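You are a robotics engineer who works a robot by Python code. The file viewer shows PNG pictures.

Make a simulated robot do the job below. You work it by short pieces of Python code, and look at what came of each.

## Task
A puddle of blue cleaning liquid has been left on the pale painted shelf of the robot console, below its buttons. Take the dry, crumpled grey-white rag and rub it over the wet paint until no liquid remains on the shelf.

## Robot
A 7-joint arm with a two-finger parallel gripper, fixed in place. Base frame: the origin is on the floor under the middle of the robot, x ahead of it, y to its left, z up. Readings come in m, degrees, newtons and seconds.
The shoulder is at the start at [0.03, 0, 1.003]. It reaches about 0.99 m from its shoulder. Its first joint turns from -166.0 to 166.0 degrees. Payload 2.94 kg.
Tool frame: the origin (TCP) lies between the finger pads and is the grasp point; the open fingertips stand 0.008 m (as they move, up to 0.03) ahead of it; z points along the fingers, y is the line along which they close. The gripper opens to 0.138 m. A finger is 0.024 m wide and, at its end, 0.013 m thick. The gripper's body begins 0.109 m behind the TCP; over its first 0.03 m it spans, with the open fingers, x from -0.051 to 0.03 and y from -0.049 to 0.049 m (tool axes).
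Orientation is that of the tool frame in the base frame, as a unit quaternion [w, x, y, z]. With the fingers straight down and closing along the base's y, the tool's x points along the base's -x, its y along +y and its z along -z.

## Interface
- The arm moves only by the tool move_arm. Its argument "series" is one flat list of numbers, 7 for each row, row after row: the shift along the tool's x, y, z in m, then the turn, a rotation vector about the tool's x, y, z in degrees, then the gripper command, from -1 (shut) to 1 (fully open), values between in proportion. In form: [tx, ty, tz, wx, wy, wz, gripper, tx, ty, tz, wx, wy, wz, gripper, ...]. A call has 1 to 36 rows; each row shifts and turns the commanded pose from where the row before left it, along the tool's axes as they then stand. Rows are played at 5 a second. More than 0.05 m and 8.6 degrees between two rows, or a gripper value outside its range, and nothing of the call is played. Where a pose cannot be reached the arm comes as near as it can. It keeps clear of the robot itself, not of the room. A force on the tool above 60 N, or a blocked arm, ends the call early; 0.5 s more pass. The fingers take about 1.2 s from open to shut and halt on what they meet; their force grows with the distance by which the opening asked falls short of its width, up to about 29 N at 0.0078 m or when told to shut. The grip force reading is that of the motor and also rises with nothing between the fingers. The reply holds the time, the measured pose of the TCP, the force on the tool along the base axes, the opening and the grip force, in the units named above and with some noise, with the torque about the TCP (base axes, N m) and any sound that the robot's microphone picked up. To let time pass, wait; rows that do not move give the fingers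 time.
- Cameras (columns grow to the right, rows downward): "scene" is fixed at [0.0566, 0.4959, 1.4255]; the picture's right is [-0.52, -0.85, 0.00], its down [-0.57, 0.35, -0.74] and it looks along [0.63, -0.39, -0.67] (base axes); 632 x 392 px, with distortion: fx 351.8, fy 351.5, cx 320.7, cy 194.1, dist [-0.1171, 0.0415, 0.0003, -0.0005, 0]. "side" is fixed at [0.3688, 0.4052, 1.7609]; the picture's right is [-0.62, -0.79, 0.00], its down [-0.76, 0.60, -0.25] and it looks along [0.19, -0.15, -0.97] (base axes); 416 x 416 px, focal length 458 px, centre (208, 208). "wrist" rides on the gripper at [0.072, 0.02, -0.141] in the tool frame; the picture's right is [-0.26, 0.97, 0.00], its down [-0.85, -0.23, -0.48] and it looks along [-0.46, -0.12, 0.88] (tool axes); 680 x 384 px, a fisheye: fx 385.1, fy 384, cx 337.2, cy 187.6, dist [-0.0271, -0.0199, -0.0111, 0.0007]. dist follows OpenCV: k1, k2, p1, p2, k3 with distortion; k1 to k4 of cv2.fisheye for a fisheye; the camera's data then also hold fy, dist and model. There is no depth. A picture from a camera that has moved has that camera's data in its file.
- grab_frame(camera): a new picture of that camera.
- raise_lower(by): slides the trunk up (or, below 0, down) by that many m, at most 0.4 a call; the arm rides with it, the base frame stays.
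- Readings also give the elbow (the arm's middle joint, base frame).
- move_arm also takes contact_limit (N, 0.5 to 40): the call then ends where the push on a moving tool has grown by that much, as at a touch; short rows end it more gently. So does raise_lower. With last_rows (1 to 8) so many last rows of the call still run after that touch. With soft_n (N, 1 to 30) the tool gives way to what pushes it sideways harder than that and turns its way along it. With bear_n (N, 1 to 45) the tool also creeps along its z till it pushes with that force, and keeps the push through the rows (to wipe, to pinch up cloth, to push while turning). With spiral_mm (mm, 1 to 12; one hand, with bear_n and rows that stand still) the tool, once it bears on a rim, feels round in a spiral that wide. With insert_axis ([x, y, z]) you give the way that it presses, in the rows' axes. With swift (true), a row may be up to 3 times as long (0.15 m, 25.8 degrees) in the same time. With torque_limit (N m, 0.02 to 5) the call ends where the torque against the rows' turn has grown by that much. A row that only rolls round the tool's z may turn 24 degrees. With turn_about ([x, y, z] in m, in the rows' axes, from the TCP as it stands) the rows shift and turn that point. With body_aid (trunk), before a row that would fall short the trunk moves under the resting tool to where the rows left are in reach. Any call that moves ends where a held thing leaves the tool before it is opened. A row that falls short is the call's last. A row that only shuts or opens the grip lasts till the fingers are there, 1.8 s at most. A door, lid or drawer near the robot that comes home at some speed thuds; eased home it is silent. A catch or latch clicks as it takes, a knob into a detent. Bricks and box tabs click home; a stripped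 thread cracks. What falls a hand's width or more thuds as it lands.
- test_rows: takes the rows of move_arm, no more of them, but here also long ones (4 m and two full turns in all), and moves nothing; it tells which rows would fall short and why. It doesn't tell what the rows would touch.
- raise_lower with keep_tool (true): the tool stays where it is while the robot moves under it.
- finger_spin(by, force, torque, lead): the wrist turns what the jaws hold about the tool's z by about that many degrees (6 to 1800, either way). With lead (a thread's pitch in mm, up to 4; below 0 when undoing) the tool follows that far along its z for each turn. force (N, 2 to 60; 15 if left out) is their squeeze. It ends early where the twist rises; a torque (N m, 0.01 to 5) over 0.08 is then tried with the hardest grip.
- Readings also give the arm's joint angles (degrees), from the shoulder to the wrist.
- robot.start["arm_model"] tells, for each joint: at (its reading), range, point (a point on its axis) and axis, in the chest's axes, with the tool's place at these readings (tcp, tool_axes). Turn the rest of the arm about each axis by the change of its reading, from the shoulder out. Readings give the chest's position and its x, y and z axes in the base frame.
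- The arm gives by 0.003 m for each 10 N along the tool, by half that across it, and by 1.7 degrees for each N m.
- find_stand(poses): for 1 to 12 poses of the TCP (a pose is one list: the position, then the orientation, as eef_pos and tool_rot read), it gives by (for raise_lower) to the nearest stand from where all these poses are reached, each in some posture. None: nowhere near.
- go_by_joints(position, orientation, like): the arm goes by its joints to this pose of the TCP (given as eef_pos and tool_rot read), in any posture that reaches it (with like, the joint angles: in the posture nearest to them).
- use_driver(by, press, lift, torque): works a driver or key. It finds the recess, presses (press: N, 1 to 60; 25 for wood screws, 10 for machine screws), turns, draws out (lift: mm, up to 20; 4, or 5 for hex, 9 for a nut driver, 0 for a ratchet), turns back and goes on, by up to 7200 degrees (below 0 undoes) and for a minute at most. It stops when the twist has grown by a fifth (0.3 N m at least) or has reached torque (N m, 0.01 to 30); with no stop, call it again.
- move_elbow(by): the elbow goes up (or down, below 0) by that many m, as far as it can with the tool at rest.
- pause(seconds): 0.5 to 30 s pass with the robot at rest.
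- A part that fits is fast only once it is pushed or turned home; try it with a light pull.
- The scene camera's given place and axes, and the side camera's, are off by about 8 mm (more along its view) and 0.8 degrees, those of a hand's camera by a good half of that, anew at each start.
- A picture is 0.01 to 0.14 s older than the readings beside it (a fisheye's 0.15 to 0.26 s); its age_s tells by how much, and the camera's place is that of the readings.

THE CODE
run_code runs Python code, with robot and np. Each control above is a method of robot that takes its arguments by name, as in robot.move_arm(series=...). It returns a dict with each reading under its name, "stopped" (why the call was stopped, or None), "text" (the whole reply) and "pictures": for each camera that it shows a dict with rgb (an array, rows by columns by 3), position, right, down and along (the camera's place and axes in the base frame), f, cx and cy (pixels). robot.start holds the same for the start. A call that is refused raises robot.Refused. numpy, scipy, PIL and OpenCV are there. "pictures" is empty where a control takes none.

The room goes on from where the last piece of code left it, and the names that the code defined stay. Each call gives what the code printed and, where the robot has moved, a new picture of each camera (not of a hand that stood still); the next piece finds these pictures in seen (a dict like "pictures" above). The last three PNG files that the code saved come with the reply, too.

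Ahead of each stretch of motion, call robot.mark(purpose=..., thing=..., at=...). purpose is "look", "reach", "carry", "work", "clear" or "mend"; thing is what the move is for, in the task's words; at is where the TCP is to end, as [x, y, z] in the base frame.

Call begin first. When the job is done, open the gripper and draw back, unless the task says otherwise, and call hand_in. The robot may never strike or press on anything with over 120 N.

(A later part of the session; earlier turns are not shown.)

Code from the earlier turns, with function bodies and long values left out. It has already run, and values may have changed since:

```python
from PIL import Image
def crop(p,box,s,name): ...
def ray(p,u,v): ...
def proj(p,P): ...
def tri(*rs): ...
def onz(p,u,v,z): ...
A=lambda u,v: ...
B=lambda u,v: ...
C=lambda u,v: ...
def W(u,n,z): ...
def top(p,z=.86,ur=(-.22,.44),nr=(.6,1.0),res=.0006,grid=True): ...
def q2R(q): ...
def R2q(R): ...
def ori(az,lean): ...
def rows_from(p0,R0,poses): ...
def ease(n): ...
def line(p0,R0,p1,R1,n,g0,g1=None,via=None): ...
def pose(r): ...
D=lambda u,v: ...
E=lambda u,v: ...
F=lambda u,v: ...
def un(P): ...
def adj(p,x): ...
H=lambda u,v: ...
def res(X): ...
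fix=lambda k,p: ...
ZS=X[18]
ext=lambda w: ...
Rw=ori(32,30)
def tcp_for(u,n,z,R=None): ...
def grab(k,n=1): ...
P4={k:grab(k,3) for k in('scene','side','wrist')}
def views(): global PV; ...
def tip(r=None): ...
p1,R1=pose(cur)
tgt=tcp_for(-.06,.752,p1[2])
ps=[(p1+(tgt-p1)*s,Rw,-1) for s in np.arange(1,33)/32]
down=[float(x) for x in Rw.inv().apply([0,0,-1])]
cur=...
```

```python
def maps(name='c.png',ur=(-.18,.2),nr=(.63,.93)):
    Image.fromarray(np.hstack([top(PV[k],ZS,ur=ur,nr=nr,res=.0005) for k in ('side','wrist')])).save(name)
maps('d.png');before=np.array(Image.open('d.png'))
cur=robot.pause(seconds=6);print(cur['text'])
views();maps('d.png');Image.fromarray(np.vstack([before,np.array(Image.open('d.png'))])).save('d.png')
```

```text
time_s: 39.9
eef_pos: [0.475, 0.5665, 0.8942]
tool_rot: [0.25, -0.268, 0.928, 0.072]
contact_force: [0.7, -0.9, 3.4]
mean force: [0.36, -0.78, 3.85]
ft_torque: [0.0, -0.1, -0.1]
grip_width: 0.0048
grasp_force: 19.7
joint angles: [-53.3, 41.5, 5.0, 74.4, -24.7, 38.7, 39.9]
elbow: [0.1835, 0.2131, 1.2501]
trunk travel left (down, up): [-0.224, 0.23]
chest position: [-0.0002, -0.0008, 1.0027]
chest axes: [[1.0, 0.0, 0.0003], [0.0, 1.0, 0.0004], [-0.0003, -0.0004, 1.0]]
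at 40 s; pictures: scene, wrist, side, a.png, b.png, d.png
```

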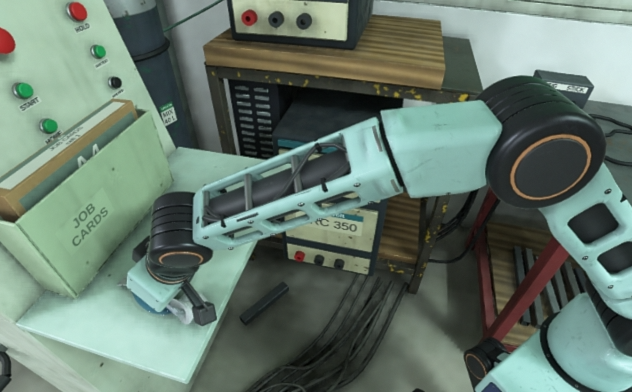

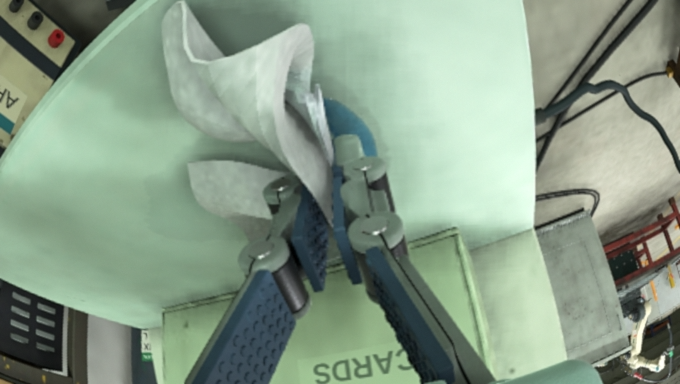

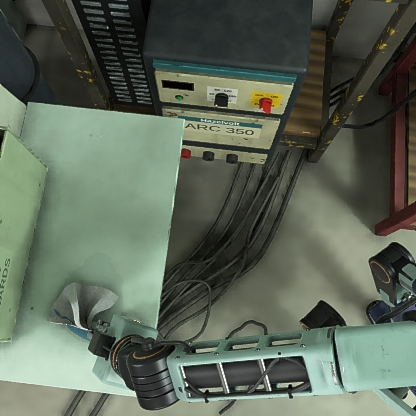

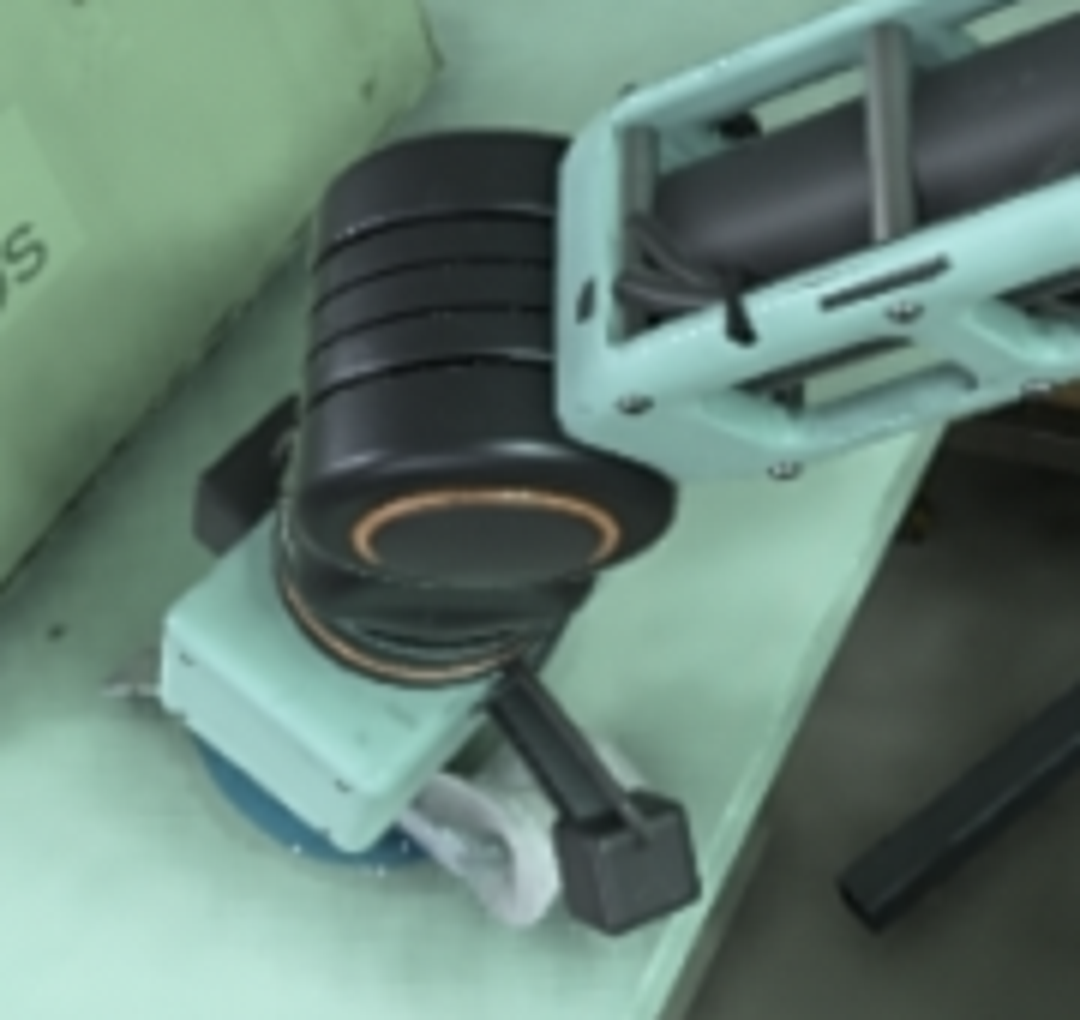

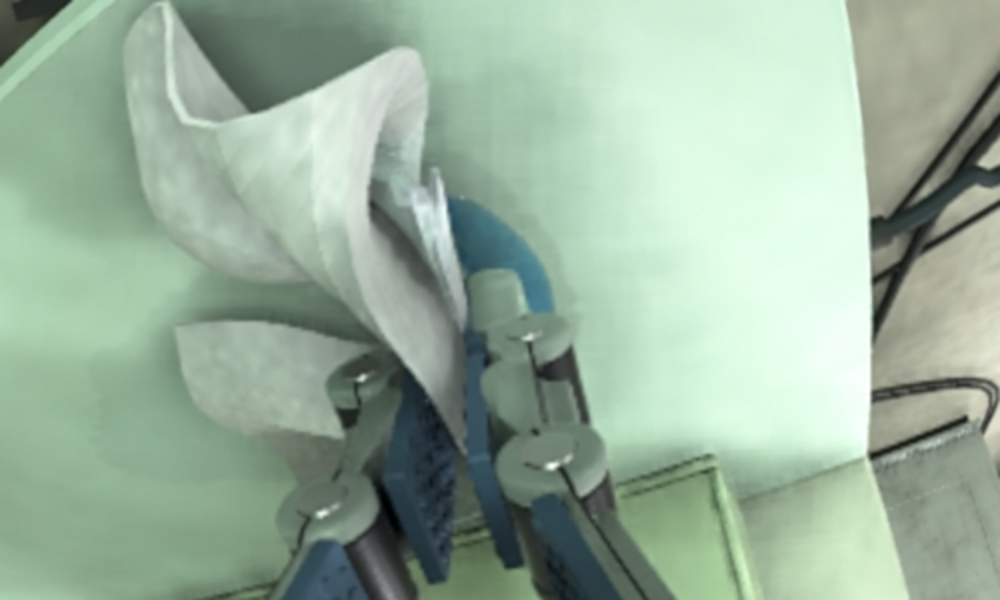

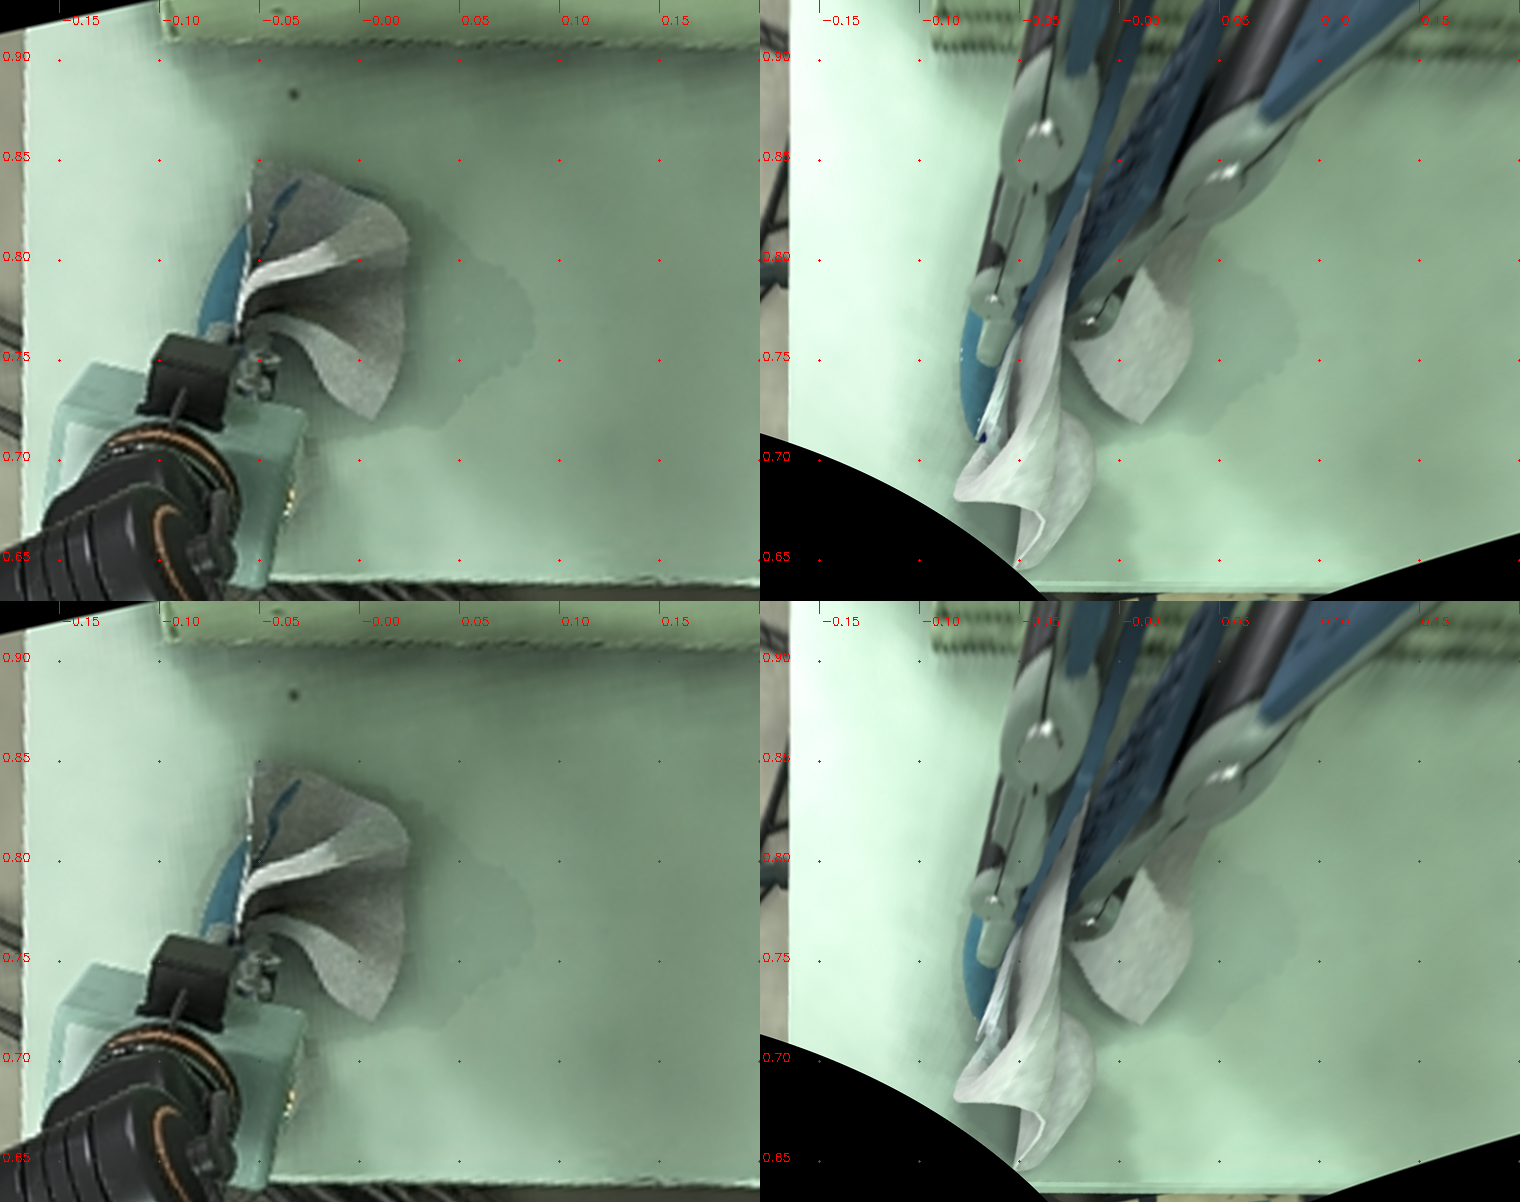

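```python
maps('d.png');before=np.array(Image.open('d.png'))
cur=robot.pause(seconds=12);print(cur['time_s'],cur['mean force'])
views();maps('d.png');Image.fromarray(np.vstack([before,np.array(Image.open('d.png'))])).save('d.png')
```

```text
51.9 [0.6, -0.66, 3.8]
at 52 s; pictures: scene, wrist, side, a.png, b.png, d.png
```

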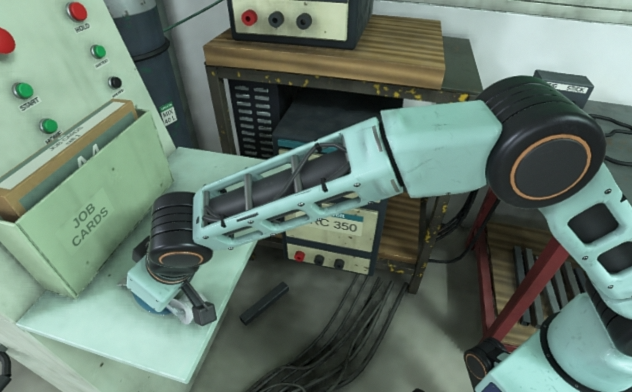

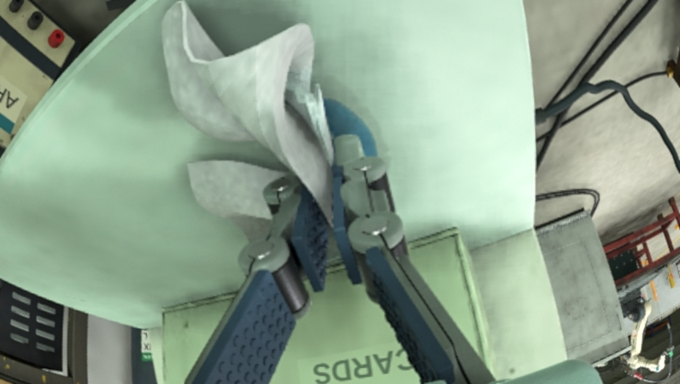

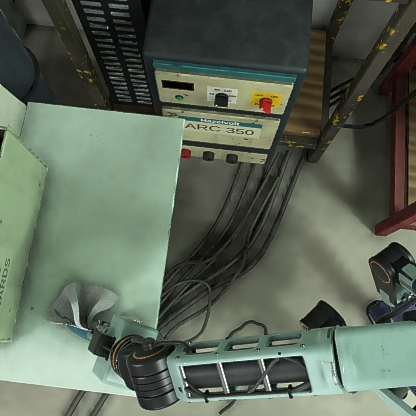

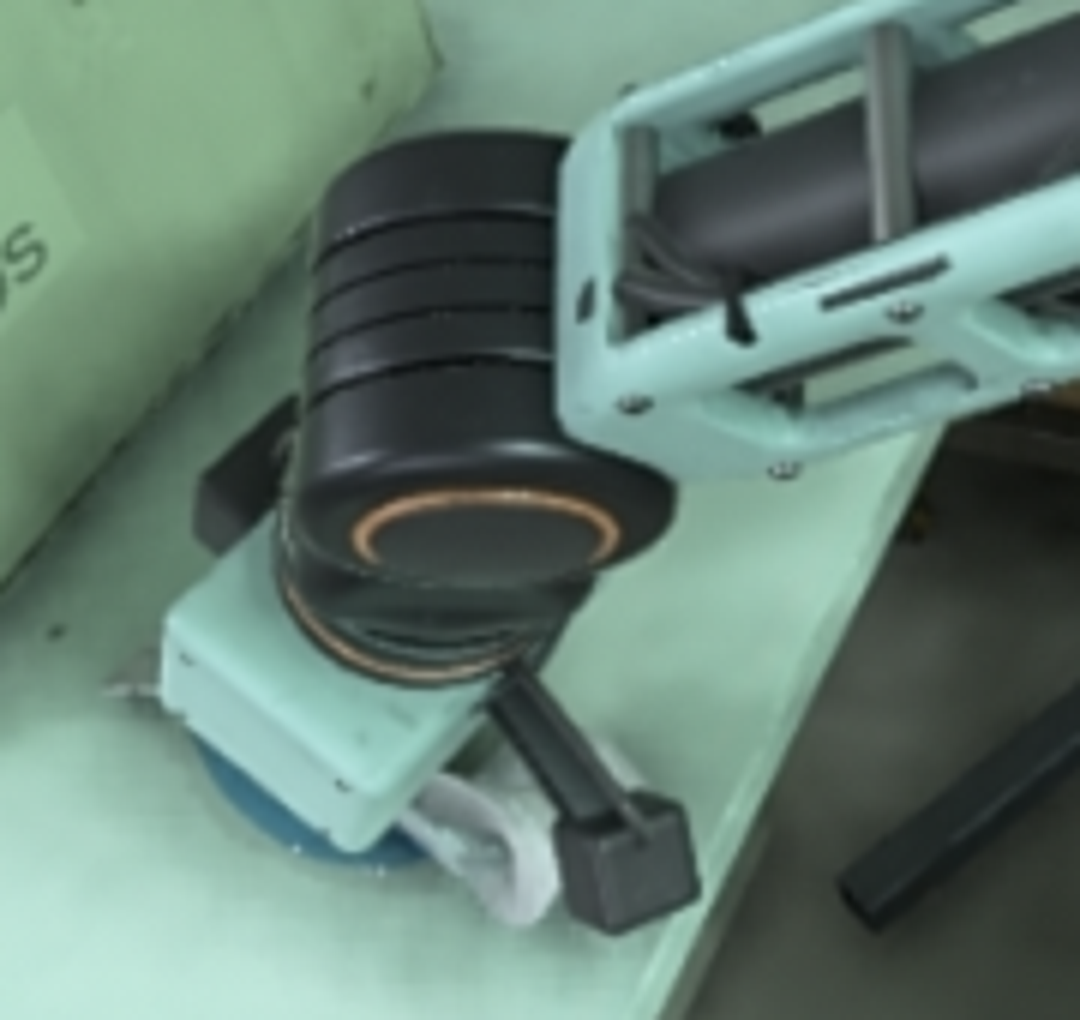

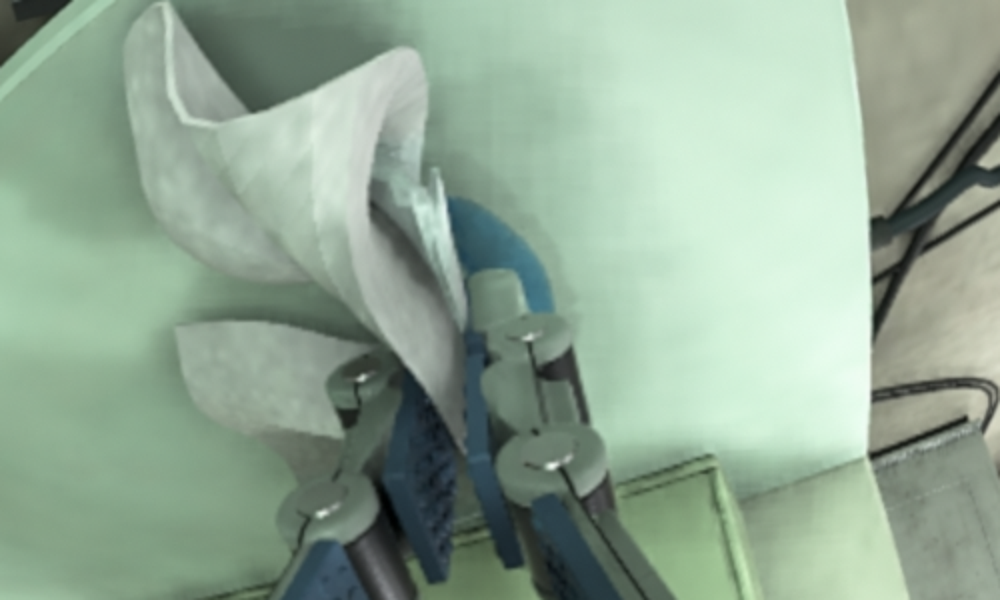

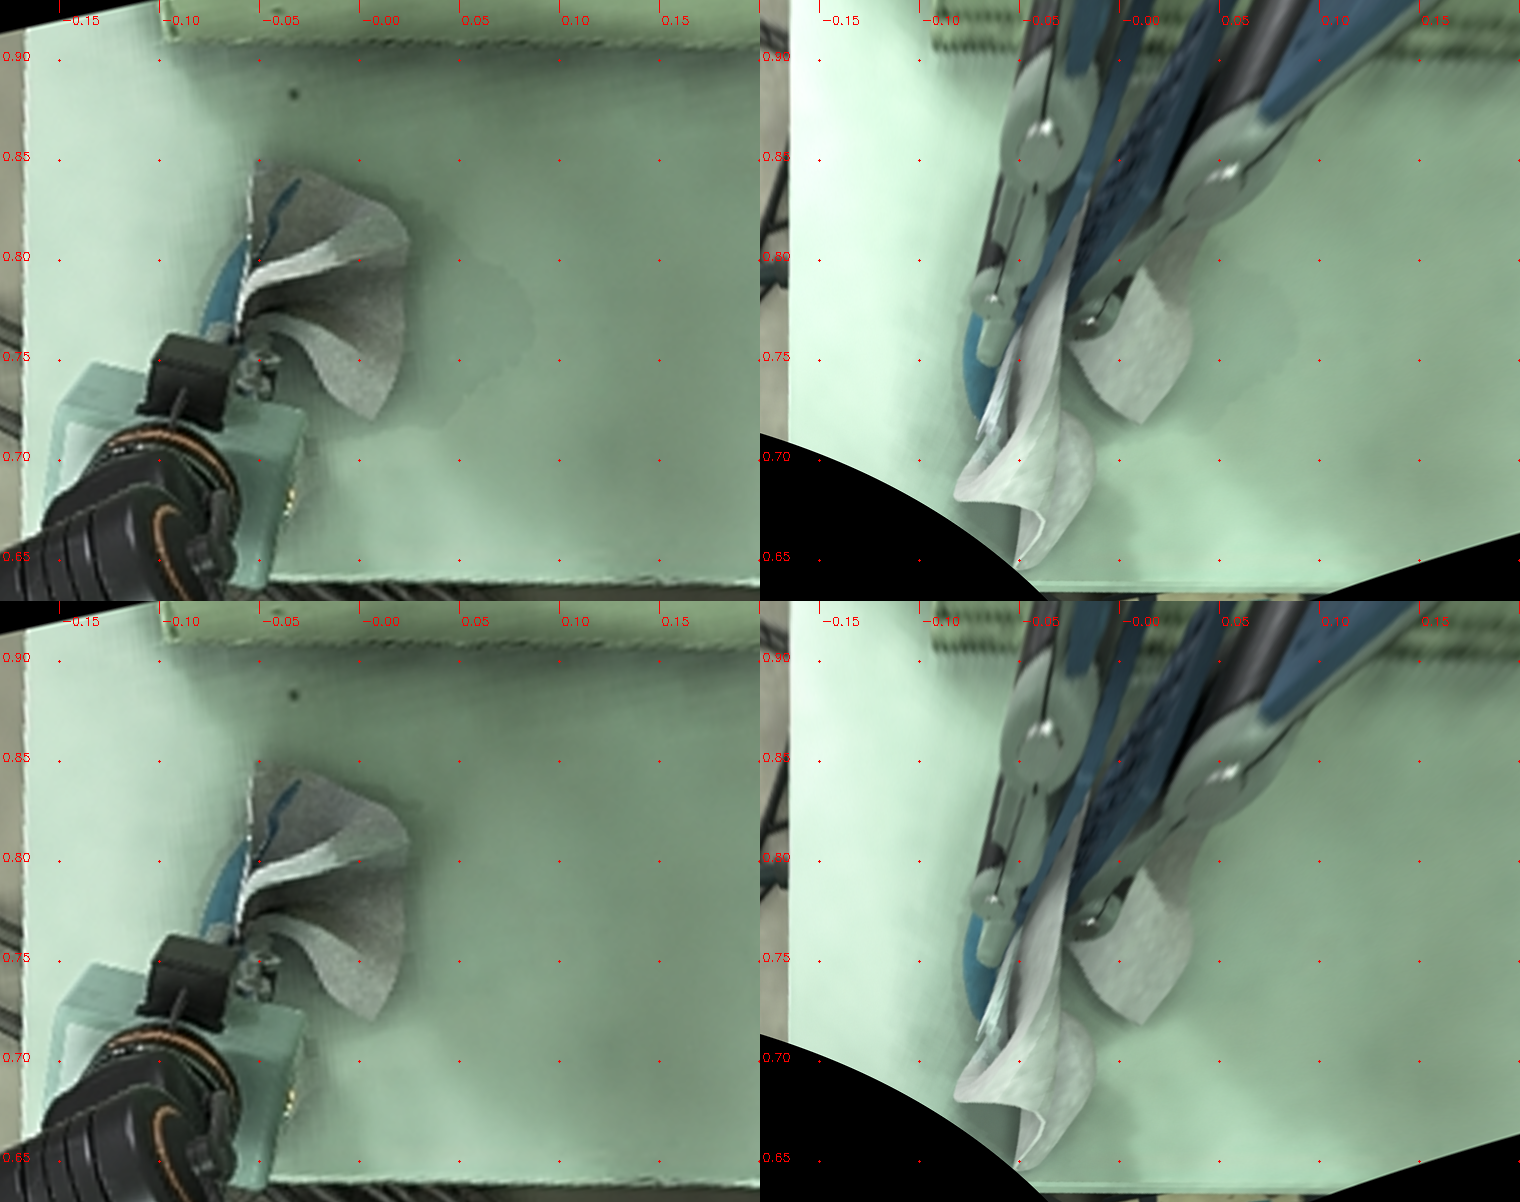

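```python
p1,R1=pose(cur)
tgt=tcp_for(-.112,.748,.922)
via=p1.copy();via[2]=.945
ps=line(p1,Rw,tgt,Rw,9,-1,via=via)
robot.mark(purpose='work',thing='rag to the far side of the liquid',at=[float(x) for x in tgt])
cur=robot.move_arm(series=rows_from(p1,Rw,ps));print(cur['text'],tip())
views();maps()
```

```text
time_s: 53.9
eef_pos: [0.4339, 0.6025, 0.9206]
tool_rot: [0.25, -0.269, 0.927, 0.072]
contact_force: [0.7, 0.6, 0.2]
ft_torque: [0.02, 0.03, -0.04]
grip_width: 0.0048
grasp_force: 19.2
joint angles: [-58.7, 41.7, 4.9, 69.3, -25.0, 45.0, 43.3]
elbow: [0.1645, 0.2253, 1.2498]
joints allow a turn about the tool's z of: [170.0, -230.0]
trunk travel left (down, up): [-0.224, 0.23]
chest position: [0.0, -0.0005, 1.0027]
chest axes: [[1.0, 0.0, 0.0], [0.0, 1.0, 0.0], [0.0, 0.0, 1.0]] [-0.1124  0.7481  0.8947]
at 55 s; pictures: scene, wrist, side, a.png, b.png, c.png
```

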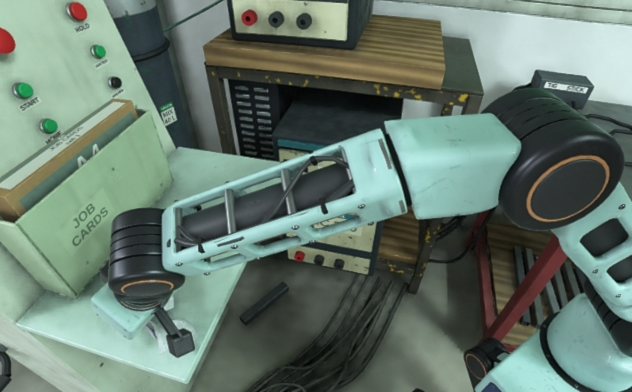

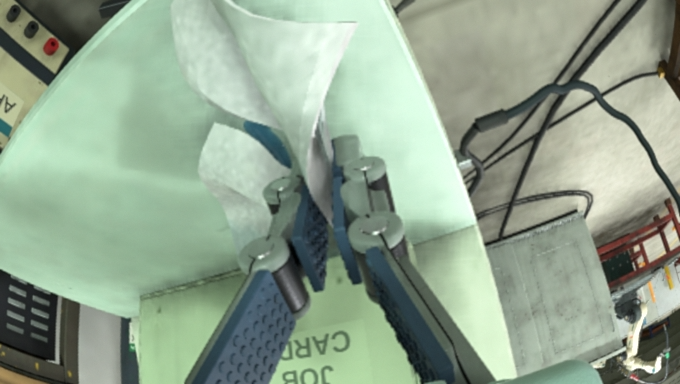

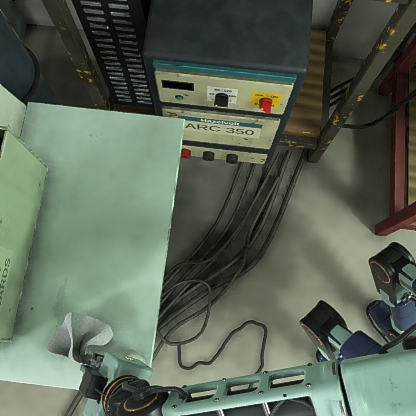

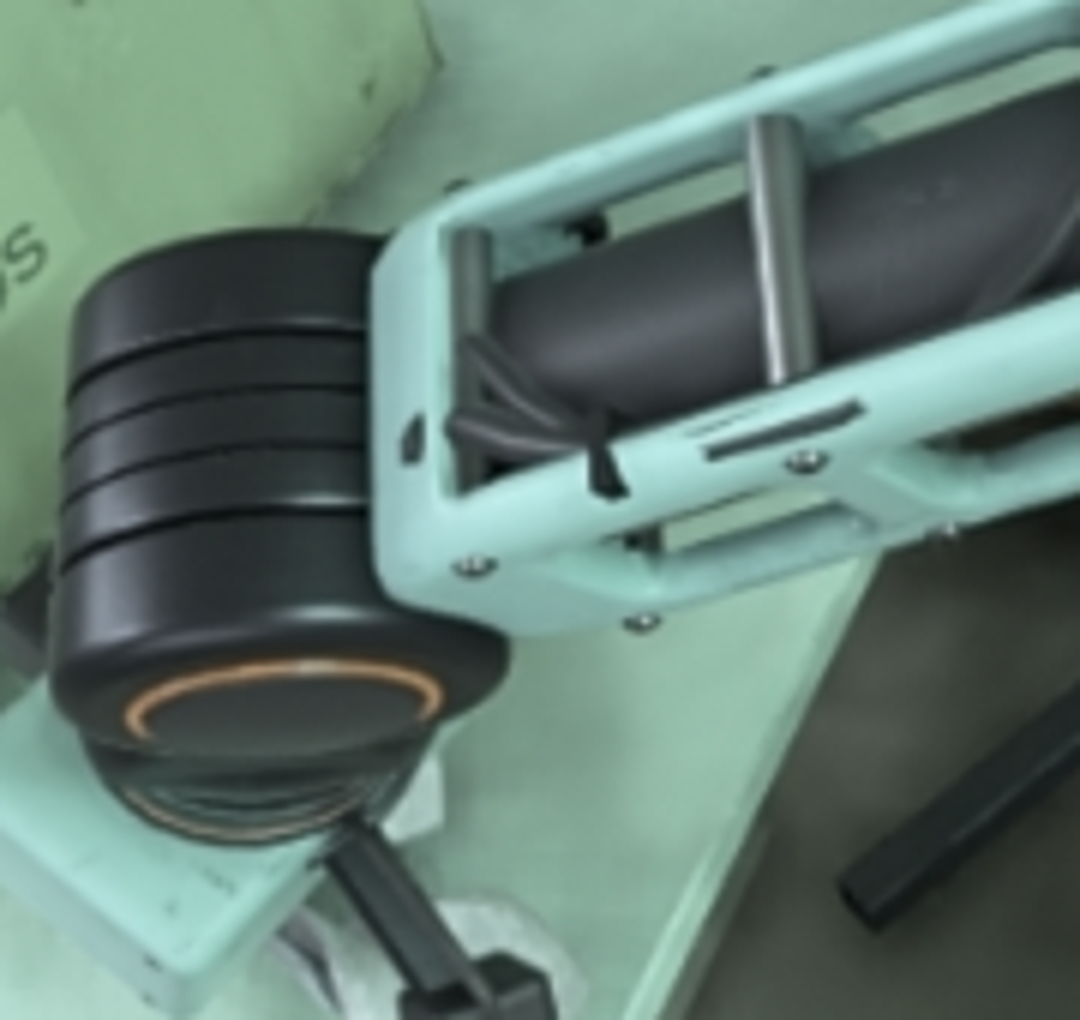

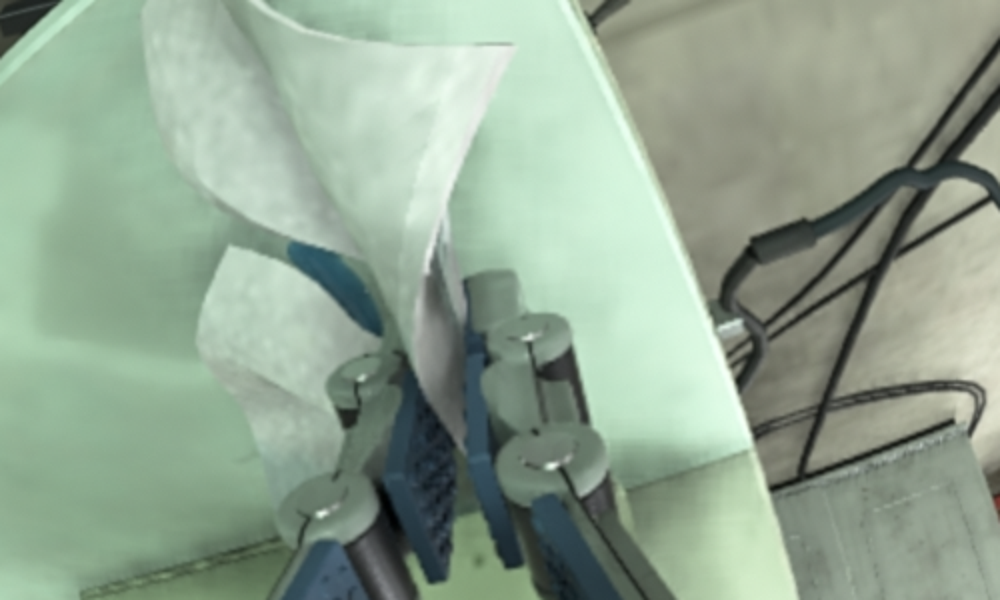

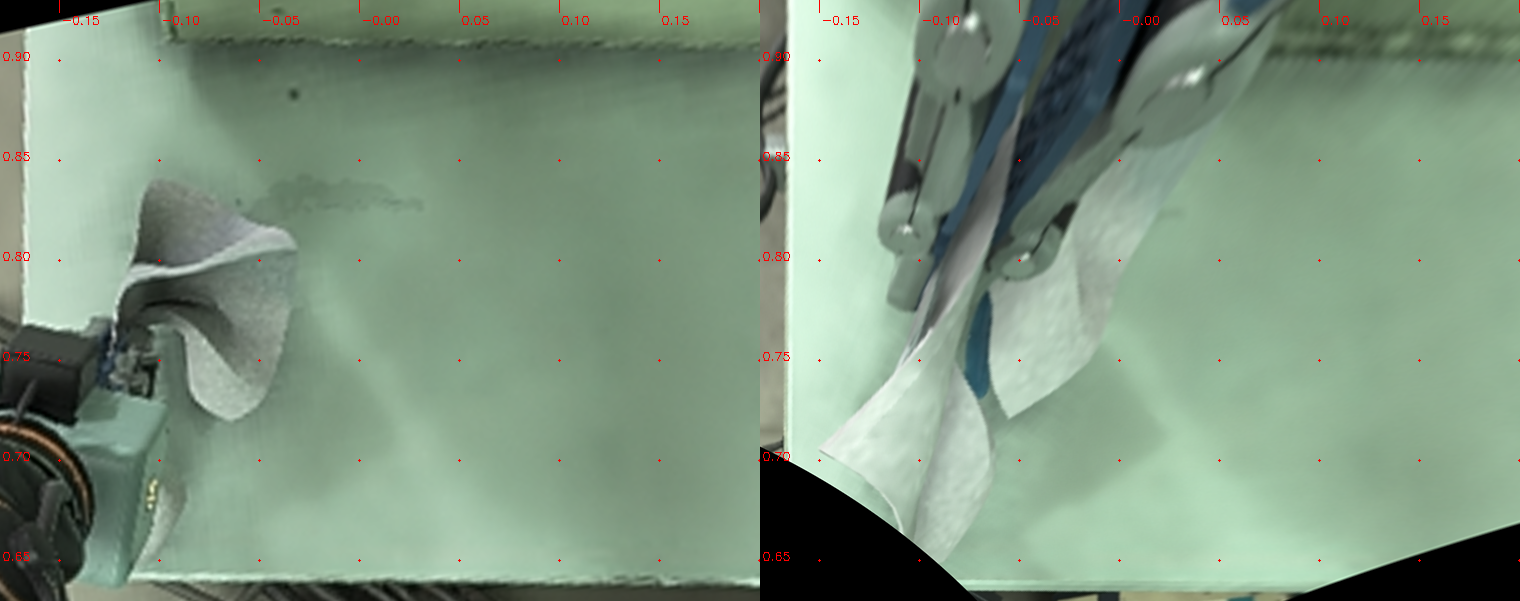

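```python
p1,R1=pose(cur)
a=tcp_for(-.112,.74,.8955)
robot.mark(purpose='work',thing='rag over the remaining liquid',at=[float(x) for x in tcp_for(.02,.755,.894)])
cur=robot.move_arm(series=rows_from(p1,Rw,line(p1,Rw,a,Rw,6,-1)));print(cur['eef_pos'],cur['contact_force'])
def wipe(pts,f=4):
    global cur
    p1,_=pose(cur)
    ps=[(tcp_for(u,n,p1[2]),Rw,-1) for u,n in pts]
    cur=robot.move_arm(series=rows_from(p1,Rw,ps),bear_n=f,insert_axis=down)
    print(cur['time_s'],cur['stopped'],tip(),cur['contact_force'],cur['grip_width'])
s=np.arange(1,37)/36
wipe(zip(-.112+.132*s,.74+.015*s))
views();maps()
```

```text
[0.4273, 0.5973, 0.8958] [-0.3, 0.8, -0.4]
64.3 None [0.0194 0.7552 0.8679] [-1.4, 0.8, 3.8] 0.0048
at 66 s; pictures: scene, wrist, side, a.png, b.png, c.png
```

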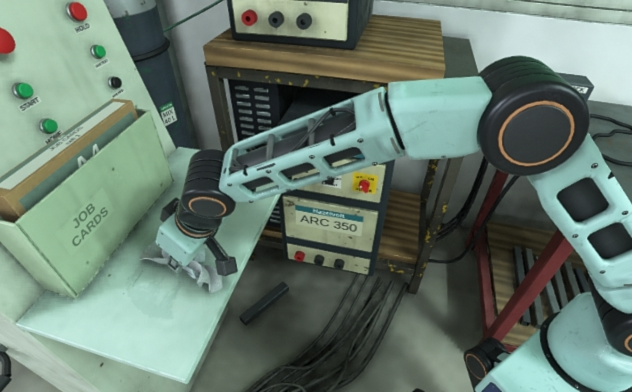

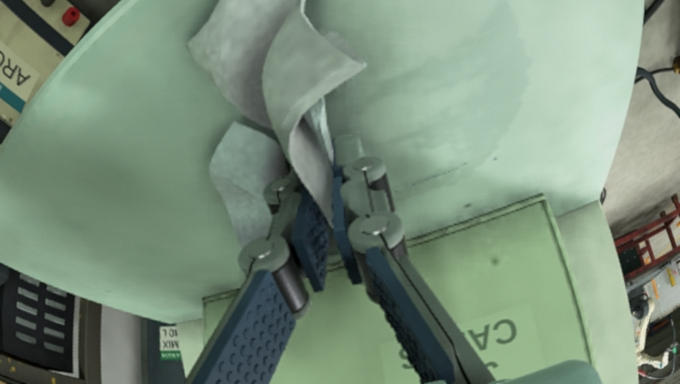

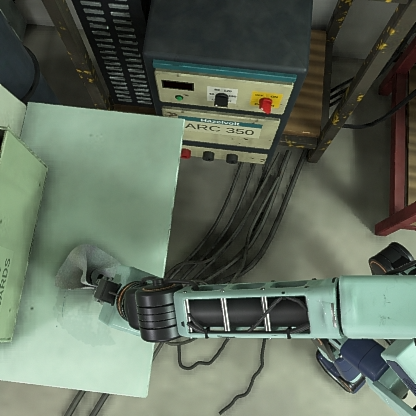

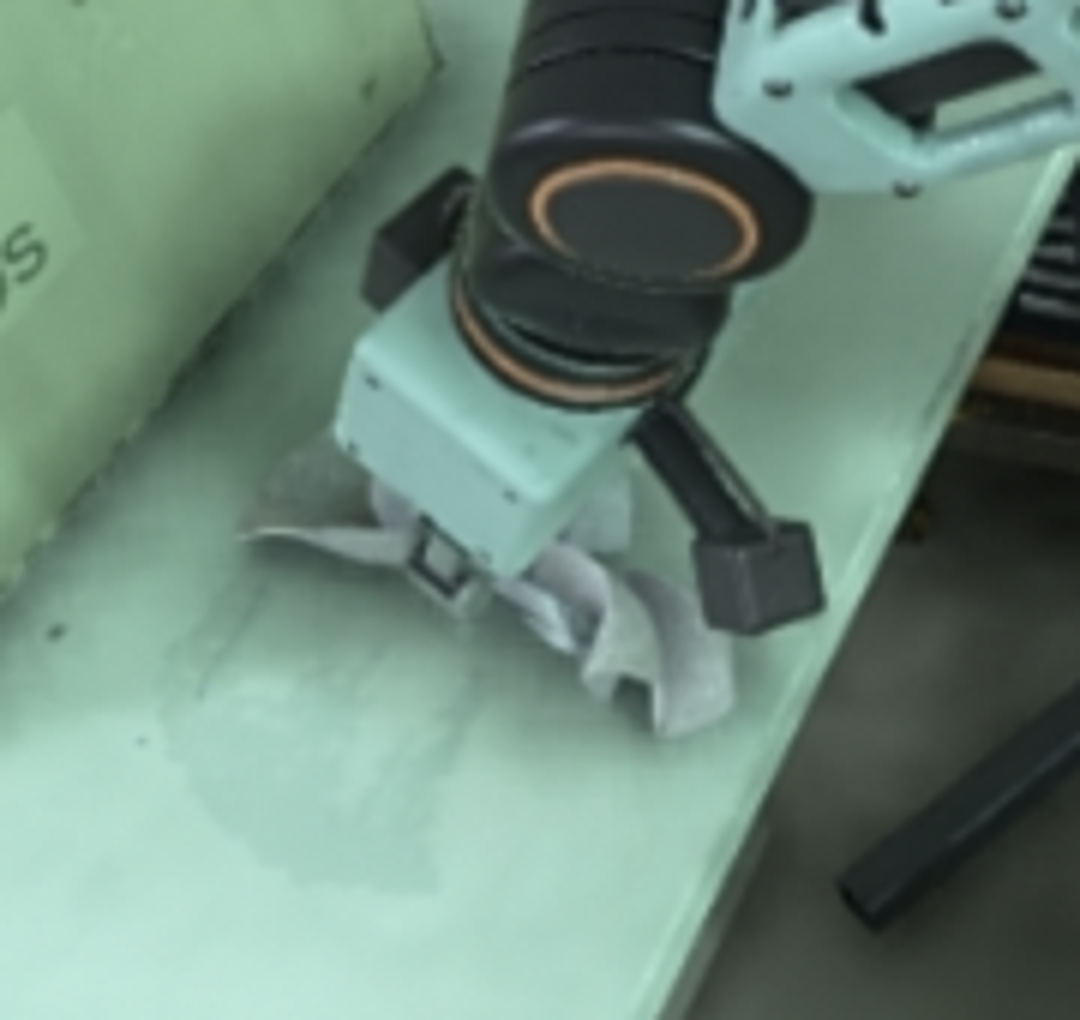

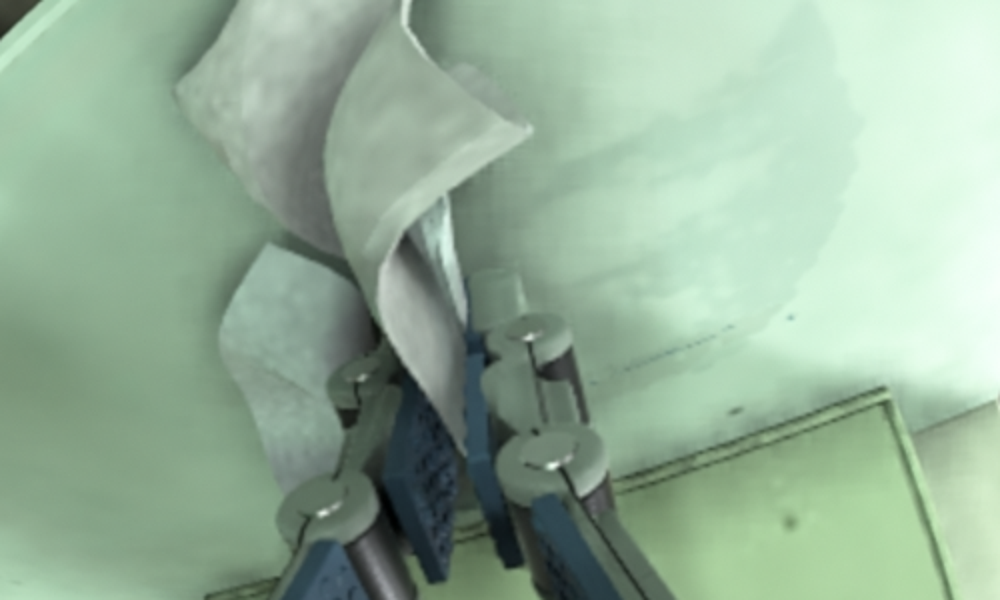

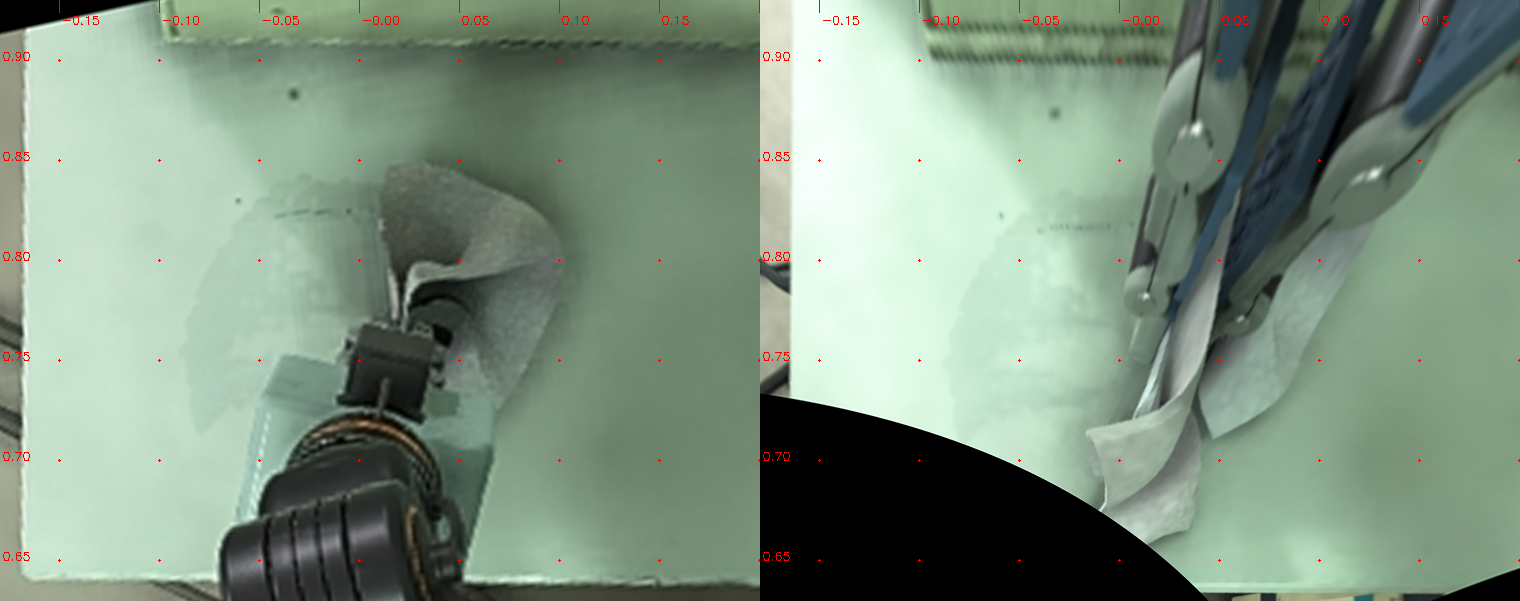

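```python
def resample(pts,n,sm=2):
    P=np.array(pts,float)
    for _ in range(sm):
        Q=[P[0]]
        for a,b in zip(P[:-1],P[1:]): Q+=[.75*a+.25*b,.25*a+.75*b]
        P=np.array(Q+[P[-1]])
    d=np.r_[0,np.cumsum(np.linalg.norm(np.diff(P,axis=0),axis=1))]
    t=np.arange(1,n+1)/n*d[-1]
    return np.stack([np.interp(t,d,P[:,i]) for i in range(P.shape[1])],1)
pts=resample([tip()[:2],(.07,.755),(.10,.757),(.10,.80),(.06,.80),(-.10,.80)],36)
p1,_=pose(cur)
t=robot.test_rows(series=rows_from(p1,Rw,[(tcp_for(u,n,p1[2]),Rw,-1) for u,n in pts]))['text'];print(t)
assert 'every row' in t
robot.mark(purpose='work',thing='rag over the wet paint',at=[float(x) for x in tcp_for(-.10,.80,.894)])
wipe(pts)
views();maps()
```

```text
every row is in reach
73.3 None [-0.0968  0.7999  0.8691] [0.1, -0.5, 3.8] 0.0048
at 74 s; pictures: scene, wrist, side, a.png, b.png, c.png
```

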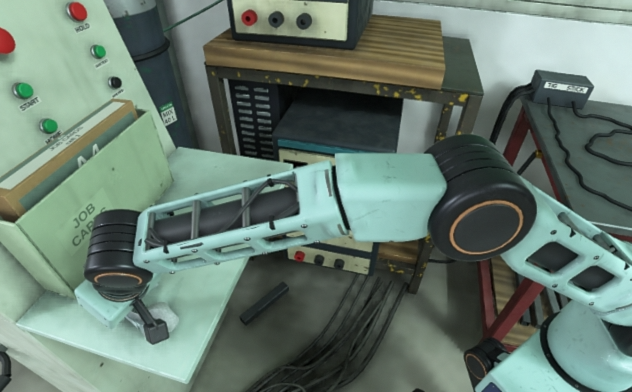

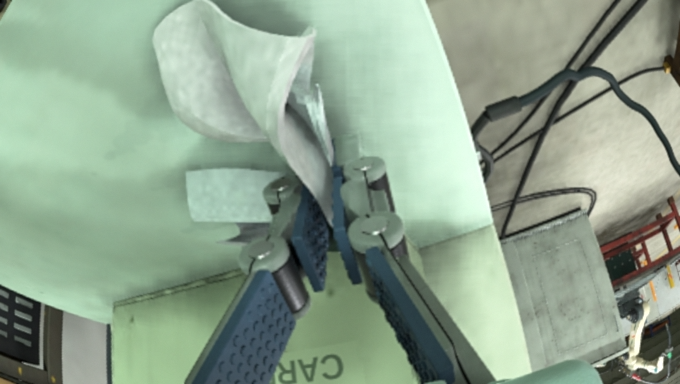

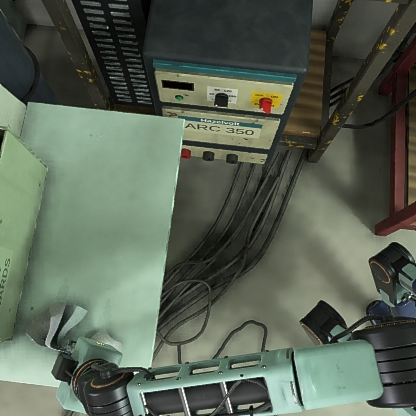

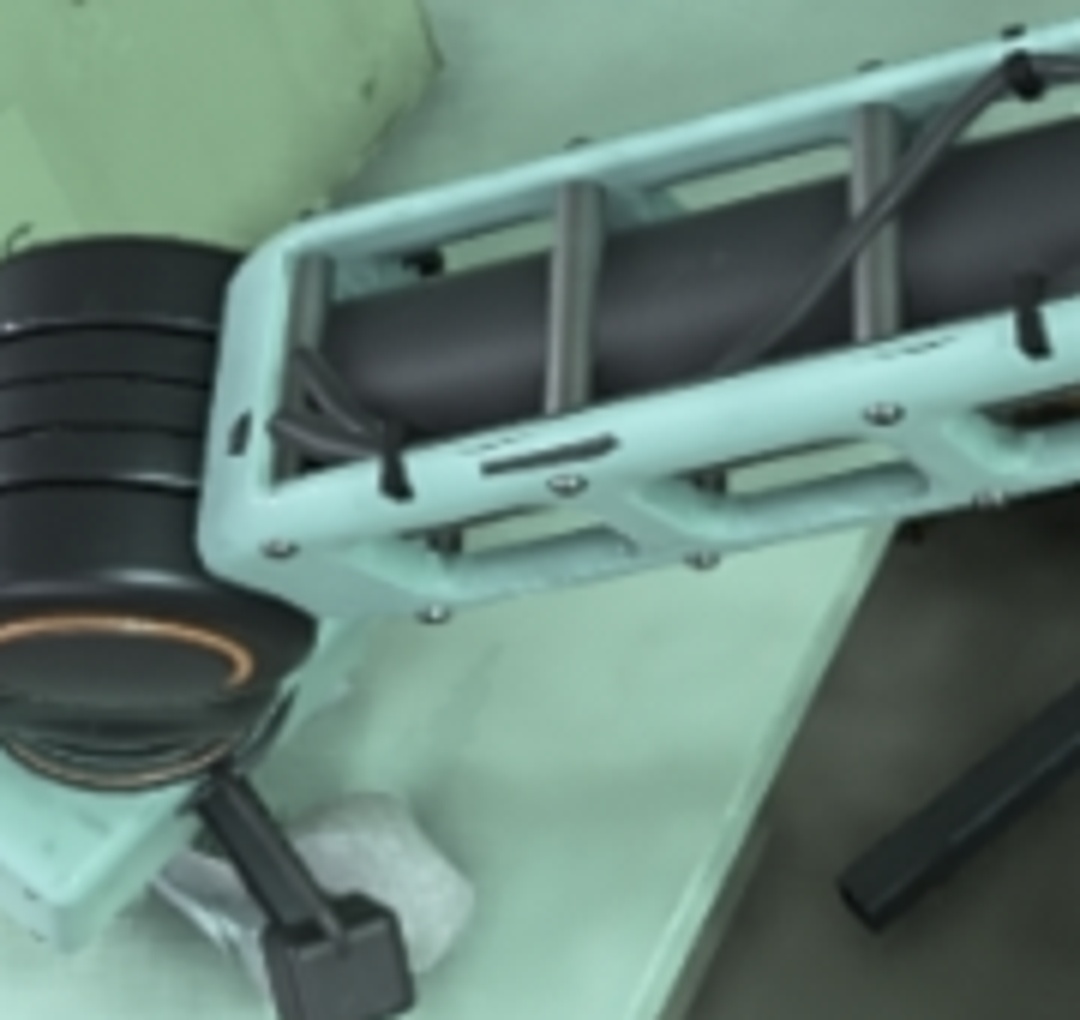

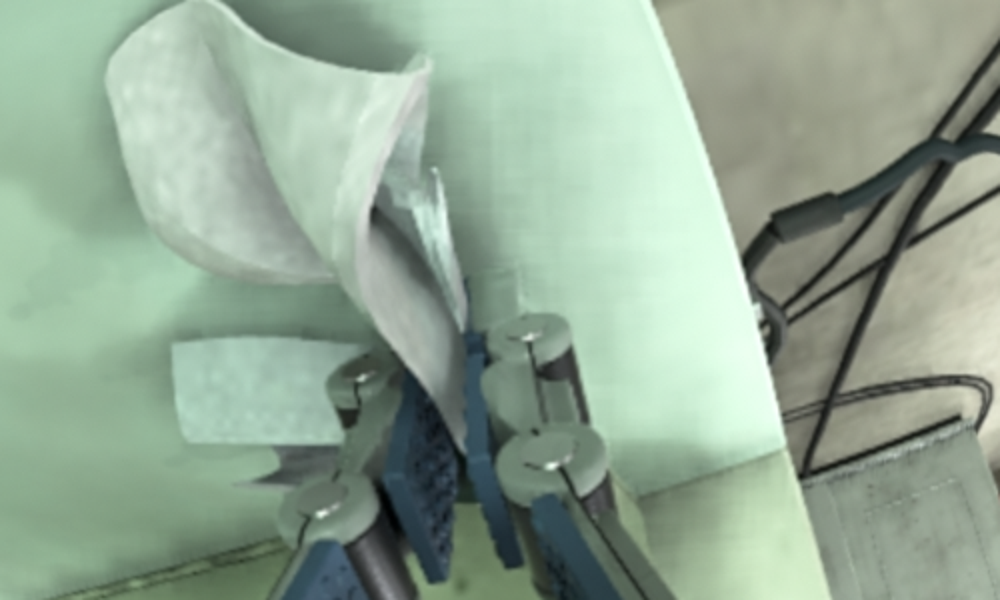

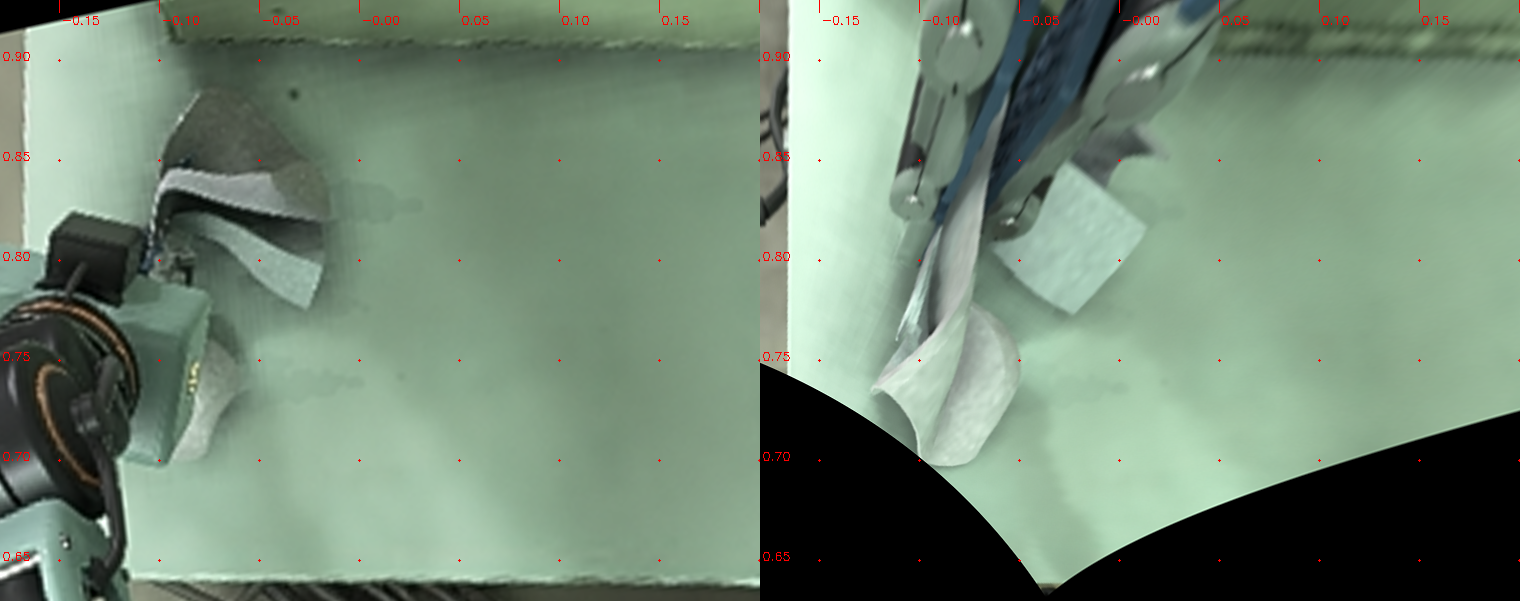

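```python
pts=resample([tip()[:2],(-.118,.80),(-.118,.735),(-.07,.735),(.11,.74)],36)
robot.mark(purpose='work',thing='rag over the wet paint',at=[float(x) for x in tcp_for(.11,.74,.894)])
wipe(pts)
views();maps()
```

```text
81.9 None [0.1067 0.7421 0.8675] [-0.2, 1.7, 2.8] 0.0048
at 82 s; pictures: scene, wrist, side, a.png, b.png, c.png
```

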